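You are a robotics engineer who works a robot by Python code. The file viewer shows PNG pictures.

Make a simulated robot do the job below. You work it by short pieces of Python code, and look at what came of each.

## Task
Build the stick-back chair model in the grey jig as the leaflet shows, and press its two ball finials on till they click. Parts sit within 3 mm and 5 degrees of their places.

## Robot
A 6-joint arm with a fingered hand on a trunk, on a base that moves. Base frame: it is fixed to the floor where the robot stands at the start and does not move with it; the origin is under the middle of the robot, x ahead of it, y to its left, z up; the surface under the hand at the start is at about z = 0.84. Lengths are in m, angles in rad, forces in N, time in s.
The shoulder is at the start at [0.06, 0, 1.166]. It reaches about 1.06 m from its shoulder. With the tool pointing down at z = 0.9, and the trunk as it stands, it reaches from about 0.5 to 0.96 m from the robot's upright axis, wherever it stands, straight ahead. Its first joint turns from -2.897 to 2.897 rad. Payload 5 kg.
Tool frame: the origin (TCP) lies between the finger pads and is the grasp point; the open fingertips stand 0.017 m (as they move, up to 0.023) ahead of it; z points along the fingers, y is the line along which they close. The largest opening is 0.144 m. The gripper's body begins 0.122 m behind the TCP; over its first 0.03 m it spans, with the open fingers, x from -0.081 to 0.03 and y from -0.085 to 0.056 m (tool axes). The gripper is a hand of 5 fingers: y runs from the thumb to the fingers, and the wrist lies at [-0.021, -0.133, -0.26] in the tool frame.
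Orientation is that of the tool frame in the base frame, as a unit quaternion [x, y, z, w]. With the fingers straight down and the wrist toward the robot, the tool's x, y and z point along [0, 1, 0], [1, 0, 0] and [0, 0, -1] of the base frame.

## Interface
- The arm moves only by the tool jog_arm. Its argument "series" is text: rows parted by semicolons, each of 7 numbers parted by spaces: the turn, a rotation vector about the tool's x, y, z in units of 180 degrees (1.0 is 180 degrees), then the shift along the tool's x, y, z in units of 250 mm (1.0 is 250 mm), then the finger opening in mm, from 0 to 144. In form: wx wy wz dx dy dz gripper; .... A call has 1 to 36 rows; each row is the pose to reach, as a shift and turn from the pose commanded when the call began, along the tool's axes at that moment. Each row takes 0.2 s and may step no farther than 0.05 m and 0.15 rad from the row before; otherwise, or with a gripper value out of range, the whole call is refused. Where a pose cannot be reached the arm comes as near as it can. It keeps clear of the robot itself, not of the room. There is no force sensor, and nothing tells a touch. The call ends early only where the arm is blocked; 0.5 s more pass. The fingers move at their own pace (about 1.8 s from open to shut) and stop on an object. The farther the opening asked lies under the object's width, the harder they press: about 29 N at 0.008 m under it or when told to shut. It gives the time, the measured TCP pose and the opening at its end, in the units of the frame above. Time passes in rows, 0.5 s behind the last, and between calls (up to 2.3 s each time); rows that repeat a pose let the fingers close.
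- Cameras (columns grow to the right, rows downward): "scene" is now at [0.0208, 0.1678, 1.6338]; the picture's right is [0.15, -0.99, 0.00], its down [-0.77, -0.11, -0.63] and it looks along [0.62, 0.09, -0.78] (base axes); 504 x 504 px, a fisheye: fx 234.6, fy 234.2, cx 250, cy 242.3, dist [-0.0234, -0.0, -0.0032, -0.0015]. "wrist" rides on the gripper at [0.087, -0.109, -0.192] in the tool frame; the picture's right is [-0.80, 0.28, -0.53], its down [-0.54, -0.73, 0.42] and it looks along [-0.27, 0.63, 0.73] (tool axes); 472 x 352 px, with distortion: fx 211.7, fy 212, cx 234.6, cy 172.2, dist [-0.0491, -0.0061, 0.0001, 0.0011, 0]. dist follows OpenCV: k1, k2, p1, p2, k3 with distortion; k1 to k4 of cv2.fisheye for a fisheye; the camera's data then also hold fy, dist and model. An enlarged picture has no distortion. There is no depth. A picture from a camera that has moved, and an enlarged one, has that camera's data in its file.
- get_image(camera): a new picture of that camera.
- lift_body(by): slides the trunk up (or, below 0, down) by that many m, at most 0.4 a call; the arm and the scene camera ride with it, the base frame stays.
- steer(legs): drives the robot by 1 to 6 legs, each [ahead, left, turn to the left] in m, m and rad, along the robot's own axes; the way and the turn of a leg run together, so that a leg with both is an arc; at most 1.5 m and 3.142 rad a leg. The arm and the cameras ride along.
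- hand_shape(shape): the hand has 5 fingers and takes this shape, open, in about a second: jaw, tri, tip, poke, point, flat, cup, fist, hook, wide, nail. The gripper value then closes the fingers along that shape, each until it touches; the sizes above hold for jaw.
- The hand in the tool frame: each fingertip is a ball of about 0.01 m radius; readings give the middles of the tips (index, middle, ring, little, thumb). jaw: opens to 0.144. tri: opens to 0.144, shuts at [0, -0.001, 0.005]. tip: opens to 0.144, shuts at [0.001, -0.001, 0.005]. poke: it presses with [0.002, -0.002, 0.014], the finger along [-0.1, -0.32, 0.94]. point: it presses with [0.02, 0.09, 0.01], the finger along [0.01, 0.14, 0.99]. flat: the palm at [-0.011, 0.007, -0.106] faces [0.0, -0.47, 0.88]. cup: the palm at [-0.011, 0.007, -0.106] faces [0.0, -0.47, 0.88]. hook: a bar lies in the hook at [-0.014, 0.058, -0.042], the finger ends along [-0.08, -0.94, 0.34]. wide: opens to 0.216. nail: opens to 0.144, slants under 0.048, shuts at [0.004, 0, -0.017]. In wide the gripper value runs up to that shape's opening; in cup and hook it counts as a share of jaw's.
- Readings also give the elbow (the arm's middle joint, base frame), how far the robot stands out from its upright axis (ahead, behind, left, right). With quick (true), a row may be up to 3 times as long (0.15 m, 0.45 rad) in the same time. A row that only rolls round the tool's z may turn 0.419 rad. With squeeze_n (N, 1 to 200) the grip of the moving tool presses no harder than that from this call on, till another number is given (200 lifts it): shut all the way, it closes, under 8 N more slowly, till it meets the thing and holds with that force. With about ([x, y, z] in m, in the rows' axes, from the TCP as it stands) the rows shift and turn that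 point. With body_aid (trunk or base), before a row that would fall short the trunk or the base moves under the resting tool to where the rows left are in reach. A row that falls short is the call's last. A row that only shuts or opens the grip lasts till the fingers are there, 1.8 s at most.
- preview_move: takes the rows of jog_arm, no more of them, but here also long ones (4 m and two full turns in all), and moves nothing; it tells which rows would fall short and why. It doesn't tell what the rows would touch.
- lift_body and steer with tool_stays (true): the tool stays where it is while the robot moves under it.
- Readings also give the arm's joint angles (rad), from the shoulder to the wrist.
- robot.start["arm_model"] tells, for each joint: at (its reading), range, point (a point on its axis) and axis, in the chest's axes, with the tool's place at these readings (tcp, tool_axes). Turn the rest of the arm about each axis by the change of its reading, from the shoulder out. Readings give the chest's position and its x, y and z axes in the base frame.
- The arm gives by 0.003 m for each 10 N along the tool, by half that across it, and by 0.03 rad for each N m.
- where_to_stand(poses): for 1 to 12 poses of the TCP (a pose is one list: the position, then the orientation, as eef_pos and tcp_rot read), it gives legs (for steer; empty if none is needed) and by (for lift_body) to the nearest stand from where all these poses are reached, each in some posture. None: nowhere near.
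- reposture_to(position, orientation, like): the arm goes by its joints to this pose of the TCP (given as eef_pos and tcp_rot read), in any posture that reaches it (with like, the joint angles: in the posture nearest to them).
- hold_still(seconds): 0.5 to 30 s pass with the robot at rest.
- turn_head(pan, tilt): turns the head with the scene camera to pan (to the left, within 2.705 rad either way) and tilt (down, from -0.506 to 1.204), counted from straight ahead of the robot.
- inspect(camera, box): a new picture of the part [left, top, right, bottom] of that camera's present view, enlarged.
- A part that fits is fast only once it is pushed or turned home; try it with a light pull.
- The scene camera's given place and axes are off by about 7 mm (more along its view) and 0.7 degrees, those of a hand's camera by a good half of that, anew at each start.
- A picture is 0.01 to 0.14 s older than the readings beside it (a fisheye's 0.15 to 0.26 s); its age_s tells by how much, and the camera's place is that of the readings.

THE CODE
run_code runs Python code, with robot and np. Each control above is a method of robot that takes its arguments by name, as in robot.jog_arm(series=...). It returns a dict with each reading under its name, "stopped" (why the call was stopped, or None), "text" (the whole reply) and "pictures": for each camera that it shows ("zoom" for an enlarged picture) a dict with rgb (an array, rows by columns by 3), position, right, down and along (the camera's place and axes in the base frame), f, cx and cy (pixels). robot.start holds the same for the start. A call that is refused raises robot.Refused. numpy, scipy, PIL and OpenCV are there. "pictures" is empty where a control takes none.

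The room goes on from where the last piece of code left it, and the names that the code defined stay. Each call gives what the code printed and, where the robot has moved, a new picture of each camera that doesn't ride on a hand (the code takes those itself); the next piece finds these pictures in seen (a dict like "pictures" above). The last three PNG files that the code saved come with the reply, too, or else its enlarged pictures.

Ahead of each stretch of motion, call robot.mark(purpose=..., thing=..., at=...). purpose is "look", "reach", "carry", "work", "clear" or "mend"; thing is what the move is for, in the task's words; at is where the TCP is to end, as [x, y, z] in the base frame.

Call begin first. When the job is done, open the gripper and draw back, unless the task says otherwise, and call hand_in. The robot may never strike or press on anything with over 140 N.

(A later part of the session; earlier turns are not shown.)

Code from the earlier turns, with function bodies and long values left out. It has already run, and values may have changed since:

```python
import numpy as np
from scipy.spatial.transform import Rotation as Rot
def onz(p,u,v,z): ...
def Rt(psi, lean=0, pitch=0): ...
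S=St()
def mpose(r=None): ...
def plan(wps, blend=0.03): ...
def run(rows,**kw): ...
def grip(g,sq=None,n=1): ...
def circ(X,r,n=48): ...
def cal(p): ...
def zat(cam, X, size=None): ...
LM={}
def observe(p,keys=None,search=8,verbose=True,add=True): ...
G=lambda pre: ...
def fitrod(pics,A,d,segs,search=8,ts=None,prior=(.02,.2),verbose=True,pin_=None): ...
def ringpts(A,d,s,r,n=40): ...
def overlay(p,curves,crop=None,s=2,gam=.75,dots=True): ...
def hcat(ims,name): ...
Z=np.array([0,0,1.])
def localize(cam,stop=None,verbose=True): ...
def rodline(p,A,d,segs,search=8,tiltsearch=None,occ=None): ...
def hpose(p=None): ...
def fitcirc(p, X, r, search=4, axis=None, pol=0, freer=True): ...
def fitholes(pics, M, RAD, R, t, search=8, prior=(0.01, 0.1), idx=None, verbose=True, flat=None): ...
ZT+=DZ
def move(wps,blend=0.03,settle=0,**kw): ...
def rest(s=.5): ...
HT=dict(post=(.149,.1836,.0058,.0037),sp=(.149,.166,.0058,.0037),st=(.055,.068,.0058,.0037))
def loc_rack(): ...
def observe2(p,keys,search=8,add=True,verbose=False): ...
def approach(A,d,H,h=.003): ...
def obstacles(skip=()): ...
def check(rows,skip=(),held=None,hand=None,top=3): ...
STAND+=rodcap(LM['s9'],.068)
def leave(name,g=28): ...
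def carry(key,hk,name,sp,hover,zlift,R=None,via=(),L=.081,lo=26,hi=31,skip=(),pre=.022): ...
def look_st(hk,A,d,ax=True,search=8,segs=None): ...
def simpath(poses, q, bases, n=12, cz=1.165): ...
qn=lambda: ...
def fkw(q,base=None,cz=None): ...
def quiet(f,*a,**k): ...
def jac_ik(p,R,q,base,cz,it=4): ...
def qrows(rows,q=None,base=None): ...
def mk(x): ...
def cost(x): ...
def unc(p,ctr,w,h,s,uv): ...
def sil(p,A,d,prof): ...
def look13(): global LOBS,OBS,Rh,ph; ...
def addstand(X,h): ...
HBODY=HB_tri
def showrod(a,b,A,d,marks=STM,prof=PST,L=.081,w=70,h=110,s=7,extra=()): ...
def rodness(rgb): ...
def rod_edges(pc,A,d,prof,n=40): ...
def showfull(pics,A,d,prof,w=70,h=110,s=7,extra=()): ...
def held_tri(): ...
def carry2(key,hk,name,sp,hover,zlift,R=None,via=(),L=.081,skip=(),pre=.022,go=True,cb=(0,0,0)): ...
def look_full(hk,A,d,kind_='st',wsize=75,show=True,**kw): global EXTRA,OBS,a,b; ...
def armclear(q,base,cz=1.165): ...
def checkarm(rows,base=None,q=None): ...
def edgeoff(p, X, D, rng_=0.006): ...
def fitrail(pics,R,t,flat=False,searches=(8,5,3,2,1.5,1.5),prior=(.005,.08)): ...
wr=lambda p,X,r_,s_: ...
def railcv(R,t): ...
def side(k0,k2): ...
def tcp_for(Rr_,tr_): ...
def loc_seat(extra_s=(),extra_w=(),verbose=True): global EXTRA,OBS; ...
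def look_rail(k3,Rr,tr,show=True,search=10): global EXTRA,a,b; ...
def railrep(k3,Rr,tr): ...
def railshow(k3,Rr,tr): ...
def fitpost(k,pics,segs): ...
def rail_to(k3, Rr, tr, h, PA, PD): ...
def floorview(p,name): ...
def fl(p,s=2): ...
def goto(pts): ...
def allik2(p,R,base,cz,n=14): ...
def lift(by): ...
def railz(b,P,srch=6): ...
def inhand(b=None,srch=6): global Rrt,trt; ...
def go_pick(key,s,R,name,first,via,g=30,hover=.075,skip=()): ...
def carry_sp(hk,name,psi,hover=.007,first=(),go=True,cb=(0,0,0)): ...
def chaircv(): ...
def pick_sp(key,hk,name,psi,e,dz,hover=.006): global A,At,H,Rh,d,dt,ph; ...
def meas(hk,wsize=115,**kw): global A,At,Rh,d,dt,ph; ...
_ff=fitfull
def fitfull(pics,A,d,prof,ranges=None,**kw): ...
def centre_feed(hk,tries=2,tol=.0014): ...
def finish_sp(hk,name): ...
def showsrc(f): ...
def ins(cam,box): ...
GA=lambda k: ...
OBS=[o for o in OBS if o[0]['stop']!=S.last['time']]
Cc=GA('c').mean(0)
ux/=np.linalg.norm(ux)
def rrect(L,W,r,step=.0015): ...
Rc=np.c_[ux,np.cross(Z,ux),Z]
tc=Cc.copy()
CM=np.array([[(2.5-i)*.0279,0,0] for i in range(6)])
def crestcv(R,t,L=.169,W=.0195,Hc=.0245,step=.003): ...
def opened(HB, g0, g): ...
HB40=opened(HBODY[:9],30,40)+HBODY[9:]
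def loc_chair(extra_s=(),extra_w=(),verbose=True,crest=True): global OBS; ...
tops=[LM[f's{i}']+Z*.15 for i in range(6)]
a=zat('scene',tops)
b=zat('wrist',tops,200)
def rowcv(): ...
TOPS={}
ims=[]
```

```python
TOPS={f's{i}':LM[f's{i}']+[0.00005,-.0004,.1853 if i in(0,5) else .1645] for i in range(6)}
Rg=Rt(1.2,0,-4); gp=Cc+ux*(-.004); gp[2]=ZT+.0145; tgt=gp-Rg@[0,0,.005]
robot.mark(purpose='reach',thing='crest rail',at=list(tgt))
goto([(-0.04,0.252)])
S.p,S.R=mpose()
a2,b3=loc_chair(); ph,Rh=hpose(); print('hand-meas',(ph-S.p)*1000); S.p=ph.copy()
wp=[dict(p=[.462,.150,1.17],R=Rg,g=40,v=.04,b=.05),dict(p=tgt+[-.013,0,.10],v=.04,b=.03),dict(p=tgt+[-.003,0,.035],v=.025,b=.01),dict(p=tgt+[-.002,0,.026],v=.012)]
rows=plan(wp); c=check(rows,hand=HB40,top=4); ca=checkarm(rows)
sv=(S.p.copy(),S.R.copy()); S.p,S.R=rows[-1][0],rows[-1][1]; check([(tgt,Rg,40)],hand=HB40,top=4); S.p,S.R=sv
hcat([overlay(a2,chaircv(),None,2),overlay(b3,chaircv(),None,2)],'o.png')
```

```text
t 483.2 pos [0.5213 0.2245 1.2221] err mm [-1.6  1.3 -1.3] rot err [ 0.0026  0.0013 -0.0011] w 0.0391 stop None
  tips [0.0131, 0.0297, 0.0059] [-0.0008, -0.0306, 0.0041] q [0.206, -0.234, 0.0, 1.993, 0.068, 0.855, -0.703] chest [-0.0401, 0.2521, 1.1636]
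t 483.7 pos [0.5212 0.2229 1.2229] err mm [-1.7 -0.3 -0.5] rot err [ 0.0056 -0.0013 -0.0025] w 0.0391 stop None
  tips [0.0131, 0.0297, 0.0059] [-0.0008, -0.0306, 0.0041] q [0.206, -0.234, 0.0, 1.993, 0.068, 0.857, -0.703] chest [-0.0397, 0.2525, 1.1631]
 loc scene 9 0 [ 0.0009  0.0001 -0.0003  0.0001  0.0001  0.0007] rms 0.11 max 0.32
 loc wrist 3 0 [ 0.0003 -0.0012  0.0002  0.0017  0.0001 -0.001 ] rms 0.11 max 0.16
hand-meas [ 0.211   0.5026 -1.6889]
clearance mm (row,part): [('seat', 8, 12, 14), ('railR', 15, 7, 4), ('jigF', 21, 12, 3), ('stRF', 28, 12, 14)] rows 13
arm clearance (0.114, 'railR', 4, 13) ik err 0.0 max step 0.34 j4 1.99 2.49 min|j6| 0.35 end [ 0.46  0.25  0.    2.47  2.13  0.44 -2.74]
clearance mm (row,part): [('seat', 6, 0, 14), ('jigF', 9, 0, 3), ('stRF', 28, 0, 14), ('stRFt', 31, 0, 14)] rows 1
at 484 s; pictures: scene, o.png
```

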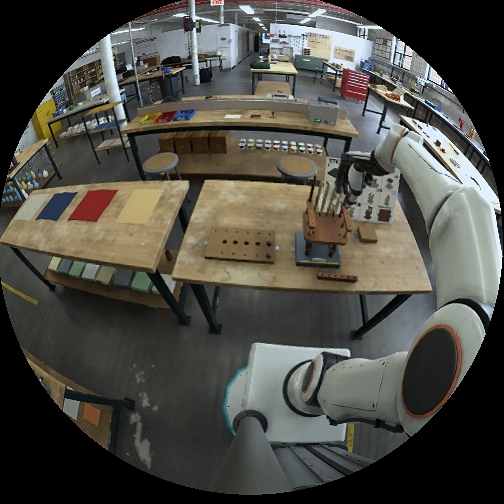

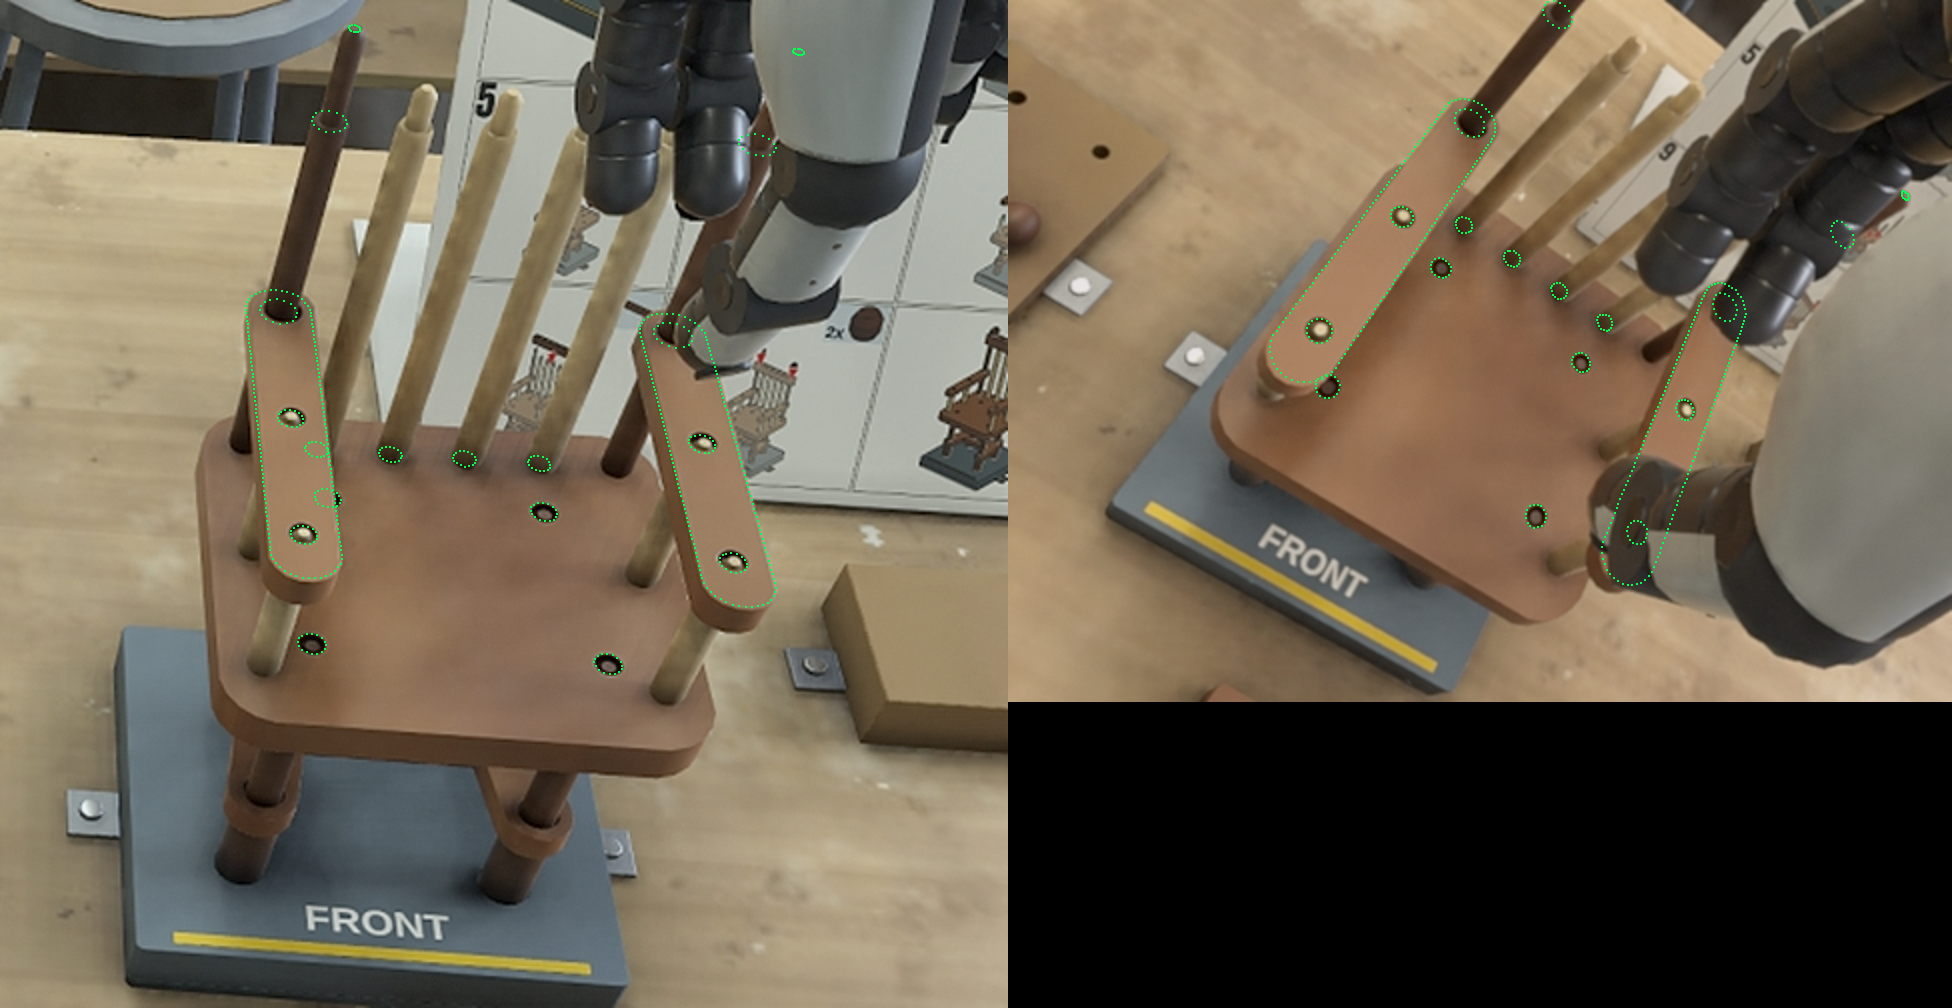

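```python
wp=[dict(p=[.455,.148,1.17],R=Rg,g=40,v=.04,b=.05),dict(p=tgt+[-.018,0,.10],v=.03,b=.03),dict(p=tgt+[-.006,0,.032],v=.022)]
rows=plan(wp); c=check(rows,hand=HB40,top=4); ca=checkarm(rows)
if c>.006:
    run(rows); rest()
    OBS=[o for o in OBS if o[0]['stop']!=S.last['time']]; EXTRA=list(STAND)
    a=zat('scene',G('c')); b=zat('wrist',[Cc+ux*.02],150); a2=zat('scene',G('s')+G('m'))
    ks=[f'c{i}' for i in range(6)]
    observe(a,ks,search=8); observe2(a2,['s7','s10','s11','m0','m1','m2','m3'],5,verbose=True); localize('scene'); observe(b,ks,search=14); localize('wrist')
    ph,Rh=hpose(); print('hand',ph,'to target mm',(tgt-ph)*1000,'rot',np.degrees(Rot.from_matrix(Rg@Rh.T).as_rotvec()))
    hcat([overlay(a,crestcv(Rc,tc,W=.0186),None,2),overlay(b,crestcv(Rc,tc,W=.0186),None,2)],'o.png')
```

```text
clearance mm (row,part): [('seat', 12, 14, 5), ('railR', 21, 8, 4), ('jigF', 27, 14, 3), ('stRF', 32, 14, 14)] rows 15
arm clearance (0.118, 'railR', 4, 15) ik err 0.0 max step 0.28 j4 1.99 2.5 min|j6| 0.35 end [ 0.46  0.23  0.    2.48  2.1   0.43 -2.71]
t 487.2 pos [0.4642 0.1388 0.8948] err mm [-0.9  0.   1.8] rot err [-0.0009  0.0076  0.0017] w 0.0391 stop None
  tips [0.0131, 0.0297, 0.0059] [-0.0008, -0.0306, 0.0041] q [0.463, 0.22, 0.0, 2.48, 2.072, 0.422, -2.681] chest [-0.0395, 0.2522, 1.1631]
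t 487.7 pos [0.4642 0.1387 0.8951] err mm [-0.9 -0.1  2.1] rot err [ 0.0007  0.0034 -0.0011] w 0.0391 stop None
  tips [0.0131, 0.0297, 0.0059] [-0.0008, -0.0306, 0.0041] q [0.464, 0.218, 0.0, 2.482, 2.073, 0.422, -2.683] chest [-0.0395, 0.2522, 1.1631]
scene 487.7 c0(-1.3,-0.3;8.6) c1(-1.3,-0.3;8.6) c5(-1.2,-0.3;8.6)
scene [('s7', [-1.44, -0.06], 9.55, 0.92), ('s10', [-1.91, -0.2], 9.62, 1.0), ('s11', [-1.73, -0.09], 9.58, 1.0)]
 loc scene 6 0 [ 0.001   0.0001 -0.0002  0.0001  0.0001  0.0006] rms 0.14 max 0.31
wrist 487.7 c0(-1.6,3.8;8.6) c1(-1.3,3.7;8.6) c2(-1.1,3.7;8.6) c3(-0.9,3.7;8.5)
 loc wrist 4 0 [ 0.0003 -0.0012  0.0006  0.0007  0.0002  0.0004] rms 0.04 max 0.07
hand [0.4651 0.1379 0.8932] to target mm [  6.0166   0.9021 -32.2507] rot [-0.0673  0.0681  0.0167]
at 488 s; pictures: scene, o.png
```

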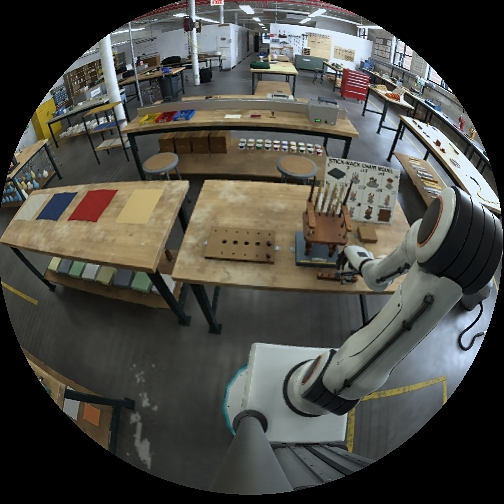

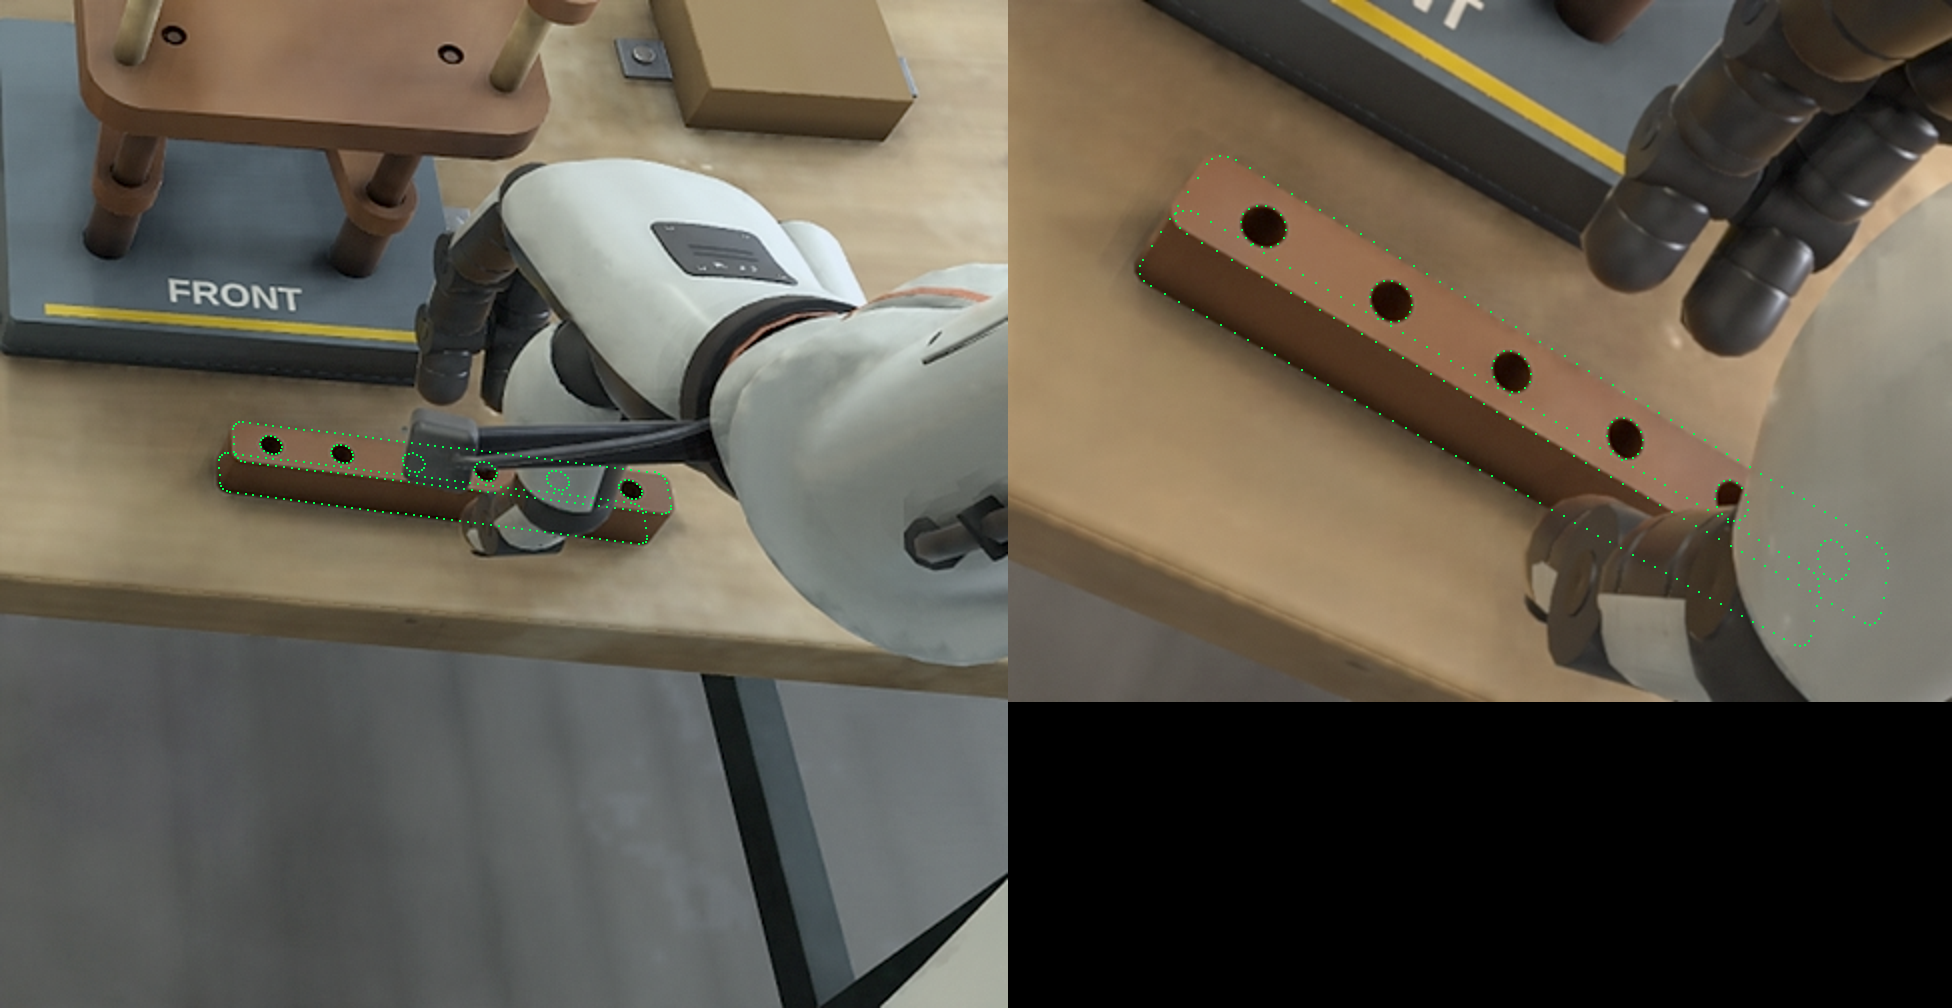

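```python
S.p=ph.copy()
move([dict(p=tgt+[-.001,0,.015],v=.012,b=.005),dict(p=tgt,v=.008)])
r=grip(0,sq=7,n=3); t_=np.array(r['fingertips']); print(t_[[0,1,4]],'depth',((t_[0,1]+t_[1,1])/2-t_[4,1])*1000)
OBS=[o for o in OBS if o[0]['stop']!=S.last['time']]
a=zat('scene',G('c')); b=zat('wrist',[Cc+ux*.02],150)
pm,Rm=mpose(); print('tips z above table',((t_[[0,1,4]]@Rm.T+pm)[:,2]-.0019-ZT)*1000)
hcat([overlay(a,crestcv(Rc,tc,W=.0186),None,2),overlay(b,crestcv(Rc,tc,W=.0186),None,2)],'o.png')
```

```text
t 488.7 pos [0.4726 0.139  0.8653] err mm [1.5 0.2 4.3] rot err [-0.0007 -0.0009  0.0003] w 0.0391 stop None
  tips [0.0131, 0.0297, 0.0059] [-0.0008, -0.0306, 0.0041] q [0.45, 0.325, 0.0, 2.454, 2.234, 0.482, -2.873] chest [-0.0396, 0.2521, 1.1632]
t 490.6 pos [0.4712 0.1403 0.8636] err mm [0.1 1.5 2.6] rot err [-0.0007  0.0019 -0.0012] w 0.013 stop None
  tips [0.0123, 0.0158, 0.0057] [-0.0003, -0.0199, 0.0036] q [0.45, 0.33, 0.0, 2.454, 2.236, 0.482, -2.876] chest [-0.0394, 0.2522, 1.1631]
[[ 0.0123  0.0158  0.0057]
 [-0.0121  0.016   0.0048]
 [-0.0003 -0.0199  0.0036]] depth 35.8
tips z above table [15.5762 16.5041 15.2591]
at 491 s; pictures: scene, o.png
```

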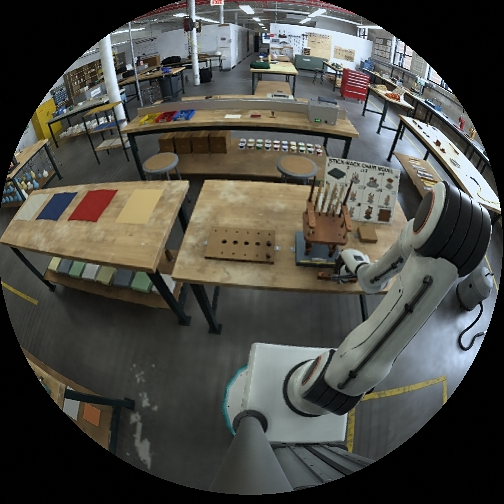

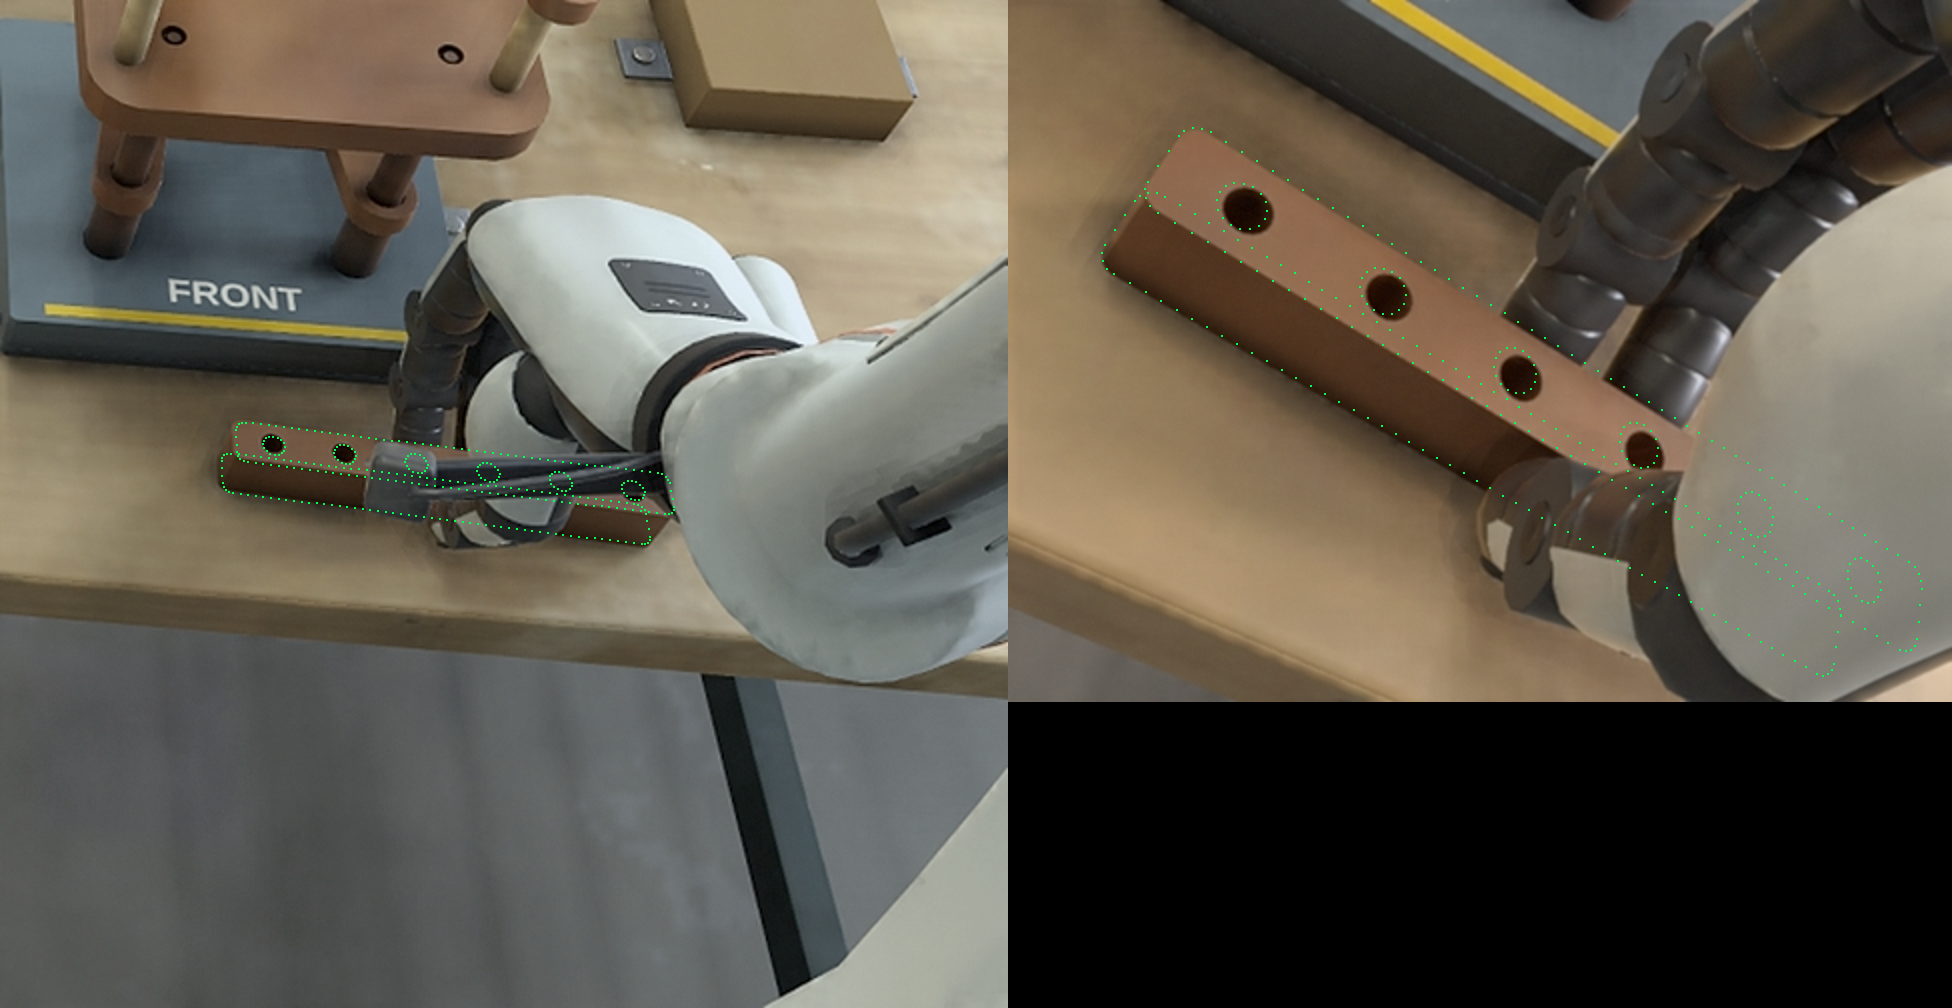

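```python
for i in range(6): LM.pop(f'c{i}')
LM0c=(Rc.copy(),tc.copy())
pm,Rm=mpose(); ph=pm+np.array([.0009,-.0008,-.0019]); Rh=Rm
RcH=Rh.T@Rc; tcH=Rh.T@(tc+[-.0008,-.0003,0]-ph); print(RcH.round(3),tcH); S.p=ph.copy()
HB19=opened(HBODY[:9],30,14)+HBODY[9:]
heldc=(tcH+RcH@[.075,0,-.012],tcH+RcH@[-.075,0,-.012],.0155)
Rgoal=side('s0','s5'); Rgoal=np.c_[-Rgoal[:,1]*0+ (LM['s0']-LM['s5'])/np.linalg.norm(LM['s0']-LM['s5']),np.cross(Z,(LM['s0']-LM['s5'])/np.linalg.norm(LM['s0']-LM['s5'])),Z]
MID=(TOPS['s0']+TOPS['s5'])/2; HC=.0242
Rp=Rgoal@RcH.T; pp=MID+Z*(HC+.008)-Rp@tcH; print('hover',pp)
wp=[dict(p=S.p+[-.003,0,.015],v=.008,b=.005),dict(p=S.p+[-.016,0,.06],v=.02,b=.02),dict(p=S.p+[-.018,0.003,.24],v=.03)]
rows=plan(wp); c=check(rows,hand=HB19,held=heldc,top=4); ca=checkarm(rows)
def fitcrest(pics,R,t,search=8,verbose=True):
    R,t=fitholes(pics,CM,[.0043]*6,R,t,search=search,prior=(.006,.03),verbose=verbose); return R,t
if c>.004:
    robot.mark(purpose='carry',thing='crest rail',at=list(pp-Z*.044)); run(rows); rest()
    t_=np.array(S.last['fingertips']); print(t_[[0,1,4]],'depth',((t_[0,1]+t_[1,1])/2-t_[4,1])*1000)
    pm,Rm=mpose(); b=zat('wrist',[pm+Rm@(tcH+RcH@[.03,0,-.008])],130); ph,Rh=hpose()
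    R_,t_=fitcrest([b],Rh@RcH,ph+Rh@tcH,10)
    hcat([overlay(b,crestcv(R_,t_,W=.0186,Hc=HC),None,3)],'o.png')
```

```text
[[ 1.    -0.002 -0.001]
 [-0.002 -0.998  0.068]
 [-0.001 -0.068 -0.998]] [ 0.003  -0.0011 -0.0047]
hover [0.6641 0.232  1.2153]
clearance mm (row,part): [('seat', 6, 0, 14), ('jigF', 20, 0, 4), ('railR', 26, 5, 14), ('stRF', 29, 1, 14)] rows 12
arm clearance (0.111, 'seat0', 4, 0) ik err 0.0 max step 0.3 j4 2.36 2.51 min|j6| 0.35 end [ 0.47 -0.29  0.    2.36  0.5   0.59 -1.1 ]
t 493.9 pos [0.4525 0.1426 1.1031] err mm [-1.6  0.1  1.4] rot err [-0.0007  0.0019 -0.0012] w 0.0126 stop None
  tips [0.0117, 0.015, 0.0062] [-0.0003, -0.0199, 0.0036] q [0.464, -0.297, 0.0, 2.358, 0.489, 0.593, -1.091] chest [-0.0399, 0.2524, 1.1631]
t 494.4 pos [0.4525 0.1426 1.1031] err mm [-1.6  0.1  1.4] rot err [-0.0007  0.0019 -0.0012] w 0.0126 stop None
  tips [0.0117, 0.015, 0.0062] [-0.0003, -0.0199, 0.0036] q [0.464, -0.297, 0.0, 2.358, 0.49, 0.593, -1.093] chest [-0.0399, 0.2524, 1.1631]
[[ 0.0117  0.015   0.0062]
 [-0.0116  0.0151  0.0048]
 [-0.0003 -0.0199  0.0036]] depth 34.95
holes used [('w', 0), ('w', 1), ('w', 2)] rms 0.02 rot deg [-0.48  0.19 90.87] t [0.452  0.1462 1.1066]
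at 494 s; pictures: scene, o.png
```

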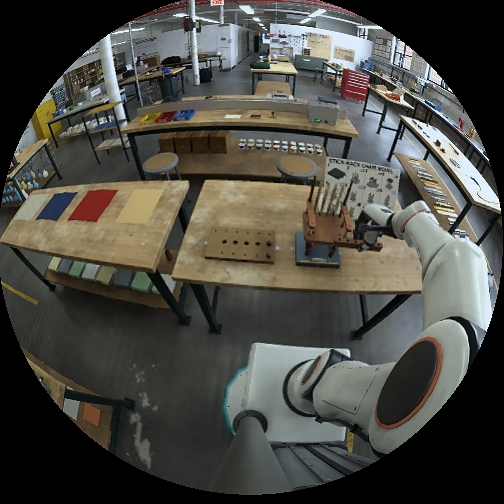

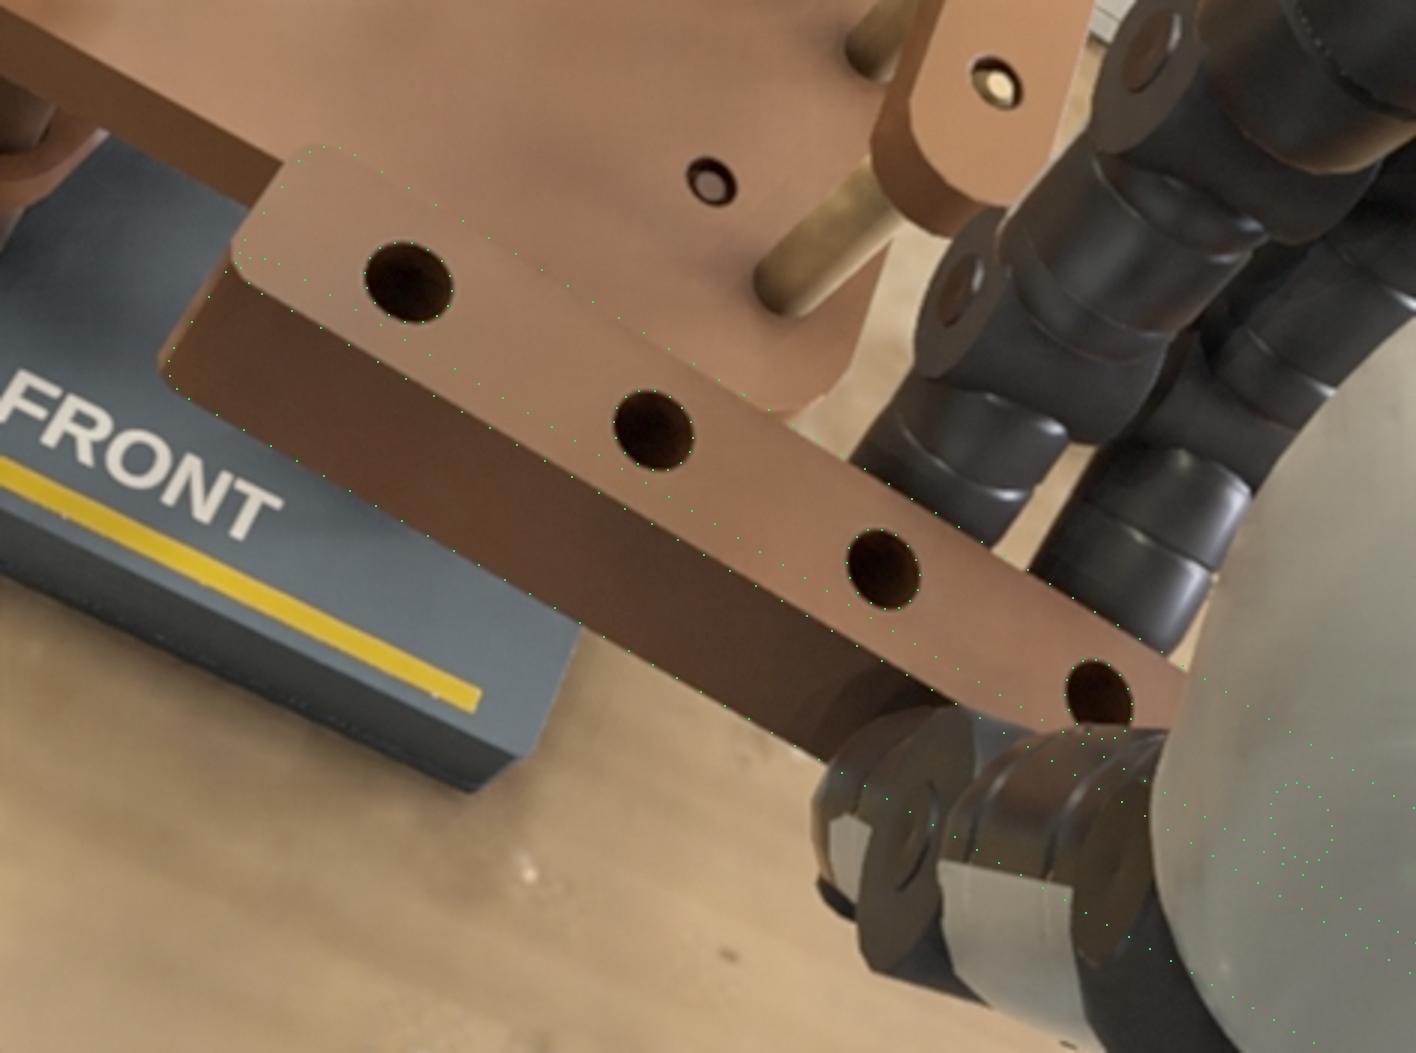

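```python
RcH=Rh.T@R_; tcH=Rh.T@(t_-ph); print(tcH)
Rp=Rgoal@RcH.T; pp=MID+Z*(HC+.0055)-Rp@tcH
wp=[dict(p=[.50,.185,1.225],v=.035,b=.06),dict(p=pp+[-.02,-.003,.014],R=Rp,v=.035,b=.015),dict(p=pp,v=.012)]
rows=plan(wp); c=check(rows,hand=HB19,held=heldc,top=4); ca=checkarm(rows)
CW,CL=.0188,.1705
def crest_edges(R,t,cam):
    # visible outline of the crest for fitpart (part frame)
    return [rrect(CL,CW,.004,.0015)]
def crep(R,t):
    B=(CM-Z*HC)@R.T+t
    o=[((B[i]-TOPS[f's{i}'])*1000).round(1).tolist() for i in range(6)]
    print('hole mouth - top mm',o); print('roll/pitch/yaw deg',np.degrees(Rot.from_matrix(Rgoal.T@R).as_rotvec()).round(2),'bottom above seat',((B[[0,5],2]-1.0024)*1000).round(1))
def look_crest(search=8):
    global a,b,EXTRA,R_,t_,RcH,tcH,ph,Rh
    pm,Rm=mpose(); t0=pm+Rm@tcH; R0=Rm@RcH
    EXTRA=list(STAND)+[(t0+R0@[.08,0,-.012],t0+R0@[-.08,0,-.012],.016)]
    a=zat('scene',[t0-Z*.04]); b=zat('wrist',[t0+R0@[.04,0,-.012]],130); loc_chair([a],[b])
    ph,Rh=hpose(); R_,t_=fitcrest([a,b],Rh@RcH,ph+Rh@tcH,search); crep(R_,t_)
    cv=crestcv(R_,t_,CL,CW,HC)+[circ(TOPS[f's{i}'],.0019,10) for i in range(6)]+[circ(((CM-Z*HC)@R_.T+t_)[i],.0043,14) for i in(0,5)]
    hcat([overlay(a,cv,([t_-Z*.02],290,140),6)],'o.png'); hcat([overlay(b,cv,None,3)],'p.png')
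if c>-.001:
    run(rows); rest(); look_crest()
```

```text
[ 0.0036 -0.0013 -0.0046]
clearance mm (row,part): [('postRt', 3, 11, 20), ('postLt', 5, 11, 20), ('spDt', 21, 11, 20), ('spCt', 21, 11, 20)] rows 12
arm clearance (0.178, 'postRt', 4, 12) ik err 0.0 max step 0.11 j4 1.63 2.36 min|j6| 0.59 end [ 0.14  0.15  0.    1.63  0.02  0.79 -0.52]
t 497.9 pos [0.6629 0.2316 1.213 ] err mm [-1.5  0.1  0.1] rot err [ 0.0033 -0.0017 -0.0022] w 0.0111 stop None
  tips [0.0117, 0.015, 0.0062] [-0.0007, -0.0193, 0.0051] q [0.138, 0.138, 0.0, 1.634, 0.017, 0.787, -0.522] chest [-0.0392, 0.2525, 1.1631]
t 498.4 pos [0.663  0.2316 1.2127] err mm [-1.4  0.1 -0.2] rot err [ 0.0005 -0.0018 -0.0036] w 0.0111 stop None
  tips [0.0117, 0.015, 0.0062] [-0.0007, -0.0193, 0.0051] q [0.138, 0.14, 0.0, 1.632, 0.017, 0.787, -0.522] chest [-0.0393, 0.2527, 1.1636]
 loc scene 4 0 [ 0.0009  0.0003  0.0001 -0.0001  0.0004 -0.001 ] rms 0.15 max 0.28
 loc wrist 4 0 [-0.0003  0.0009  0.0004 -0.0016 -0.0013 -0.0013] rms 0.23 max 0.46
holes used [('s', 0), ('s', 1), ('s', 2), ('s', 4), ('s', 5), ('w', 0), ('w', 1), ('w', 2)] rms 0.61 rot deg [ 1.07 -1.39 95.72] t [0.6624 0.2341 1.2149]
hole mouth - top mm [[-1.6, -0.3, 4.9], [-1.0, -0.2, 24.9], [-0.3, -0.2, 24.2], [0.3, -0.2, 23.5], [1.0, -0.1, 22.7], [1.7, 0.1, 1.2]]
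roll/pitch/yaw deg [-0.26 -1.53  1.35] bottom above seat [190.2 186.5]
at 498 s; pictures: scene, o.png, p.png
```

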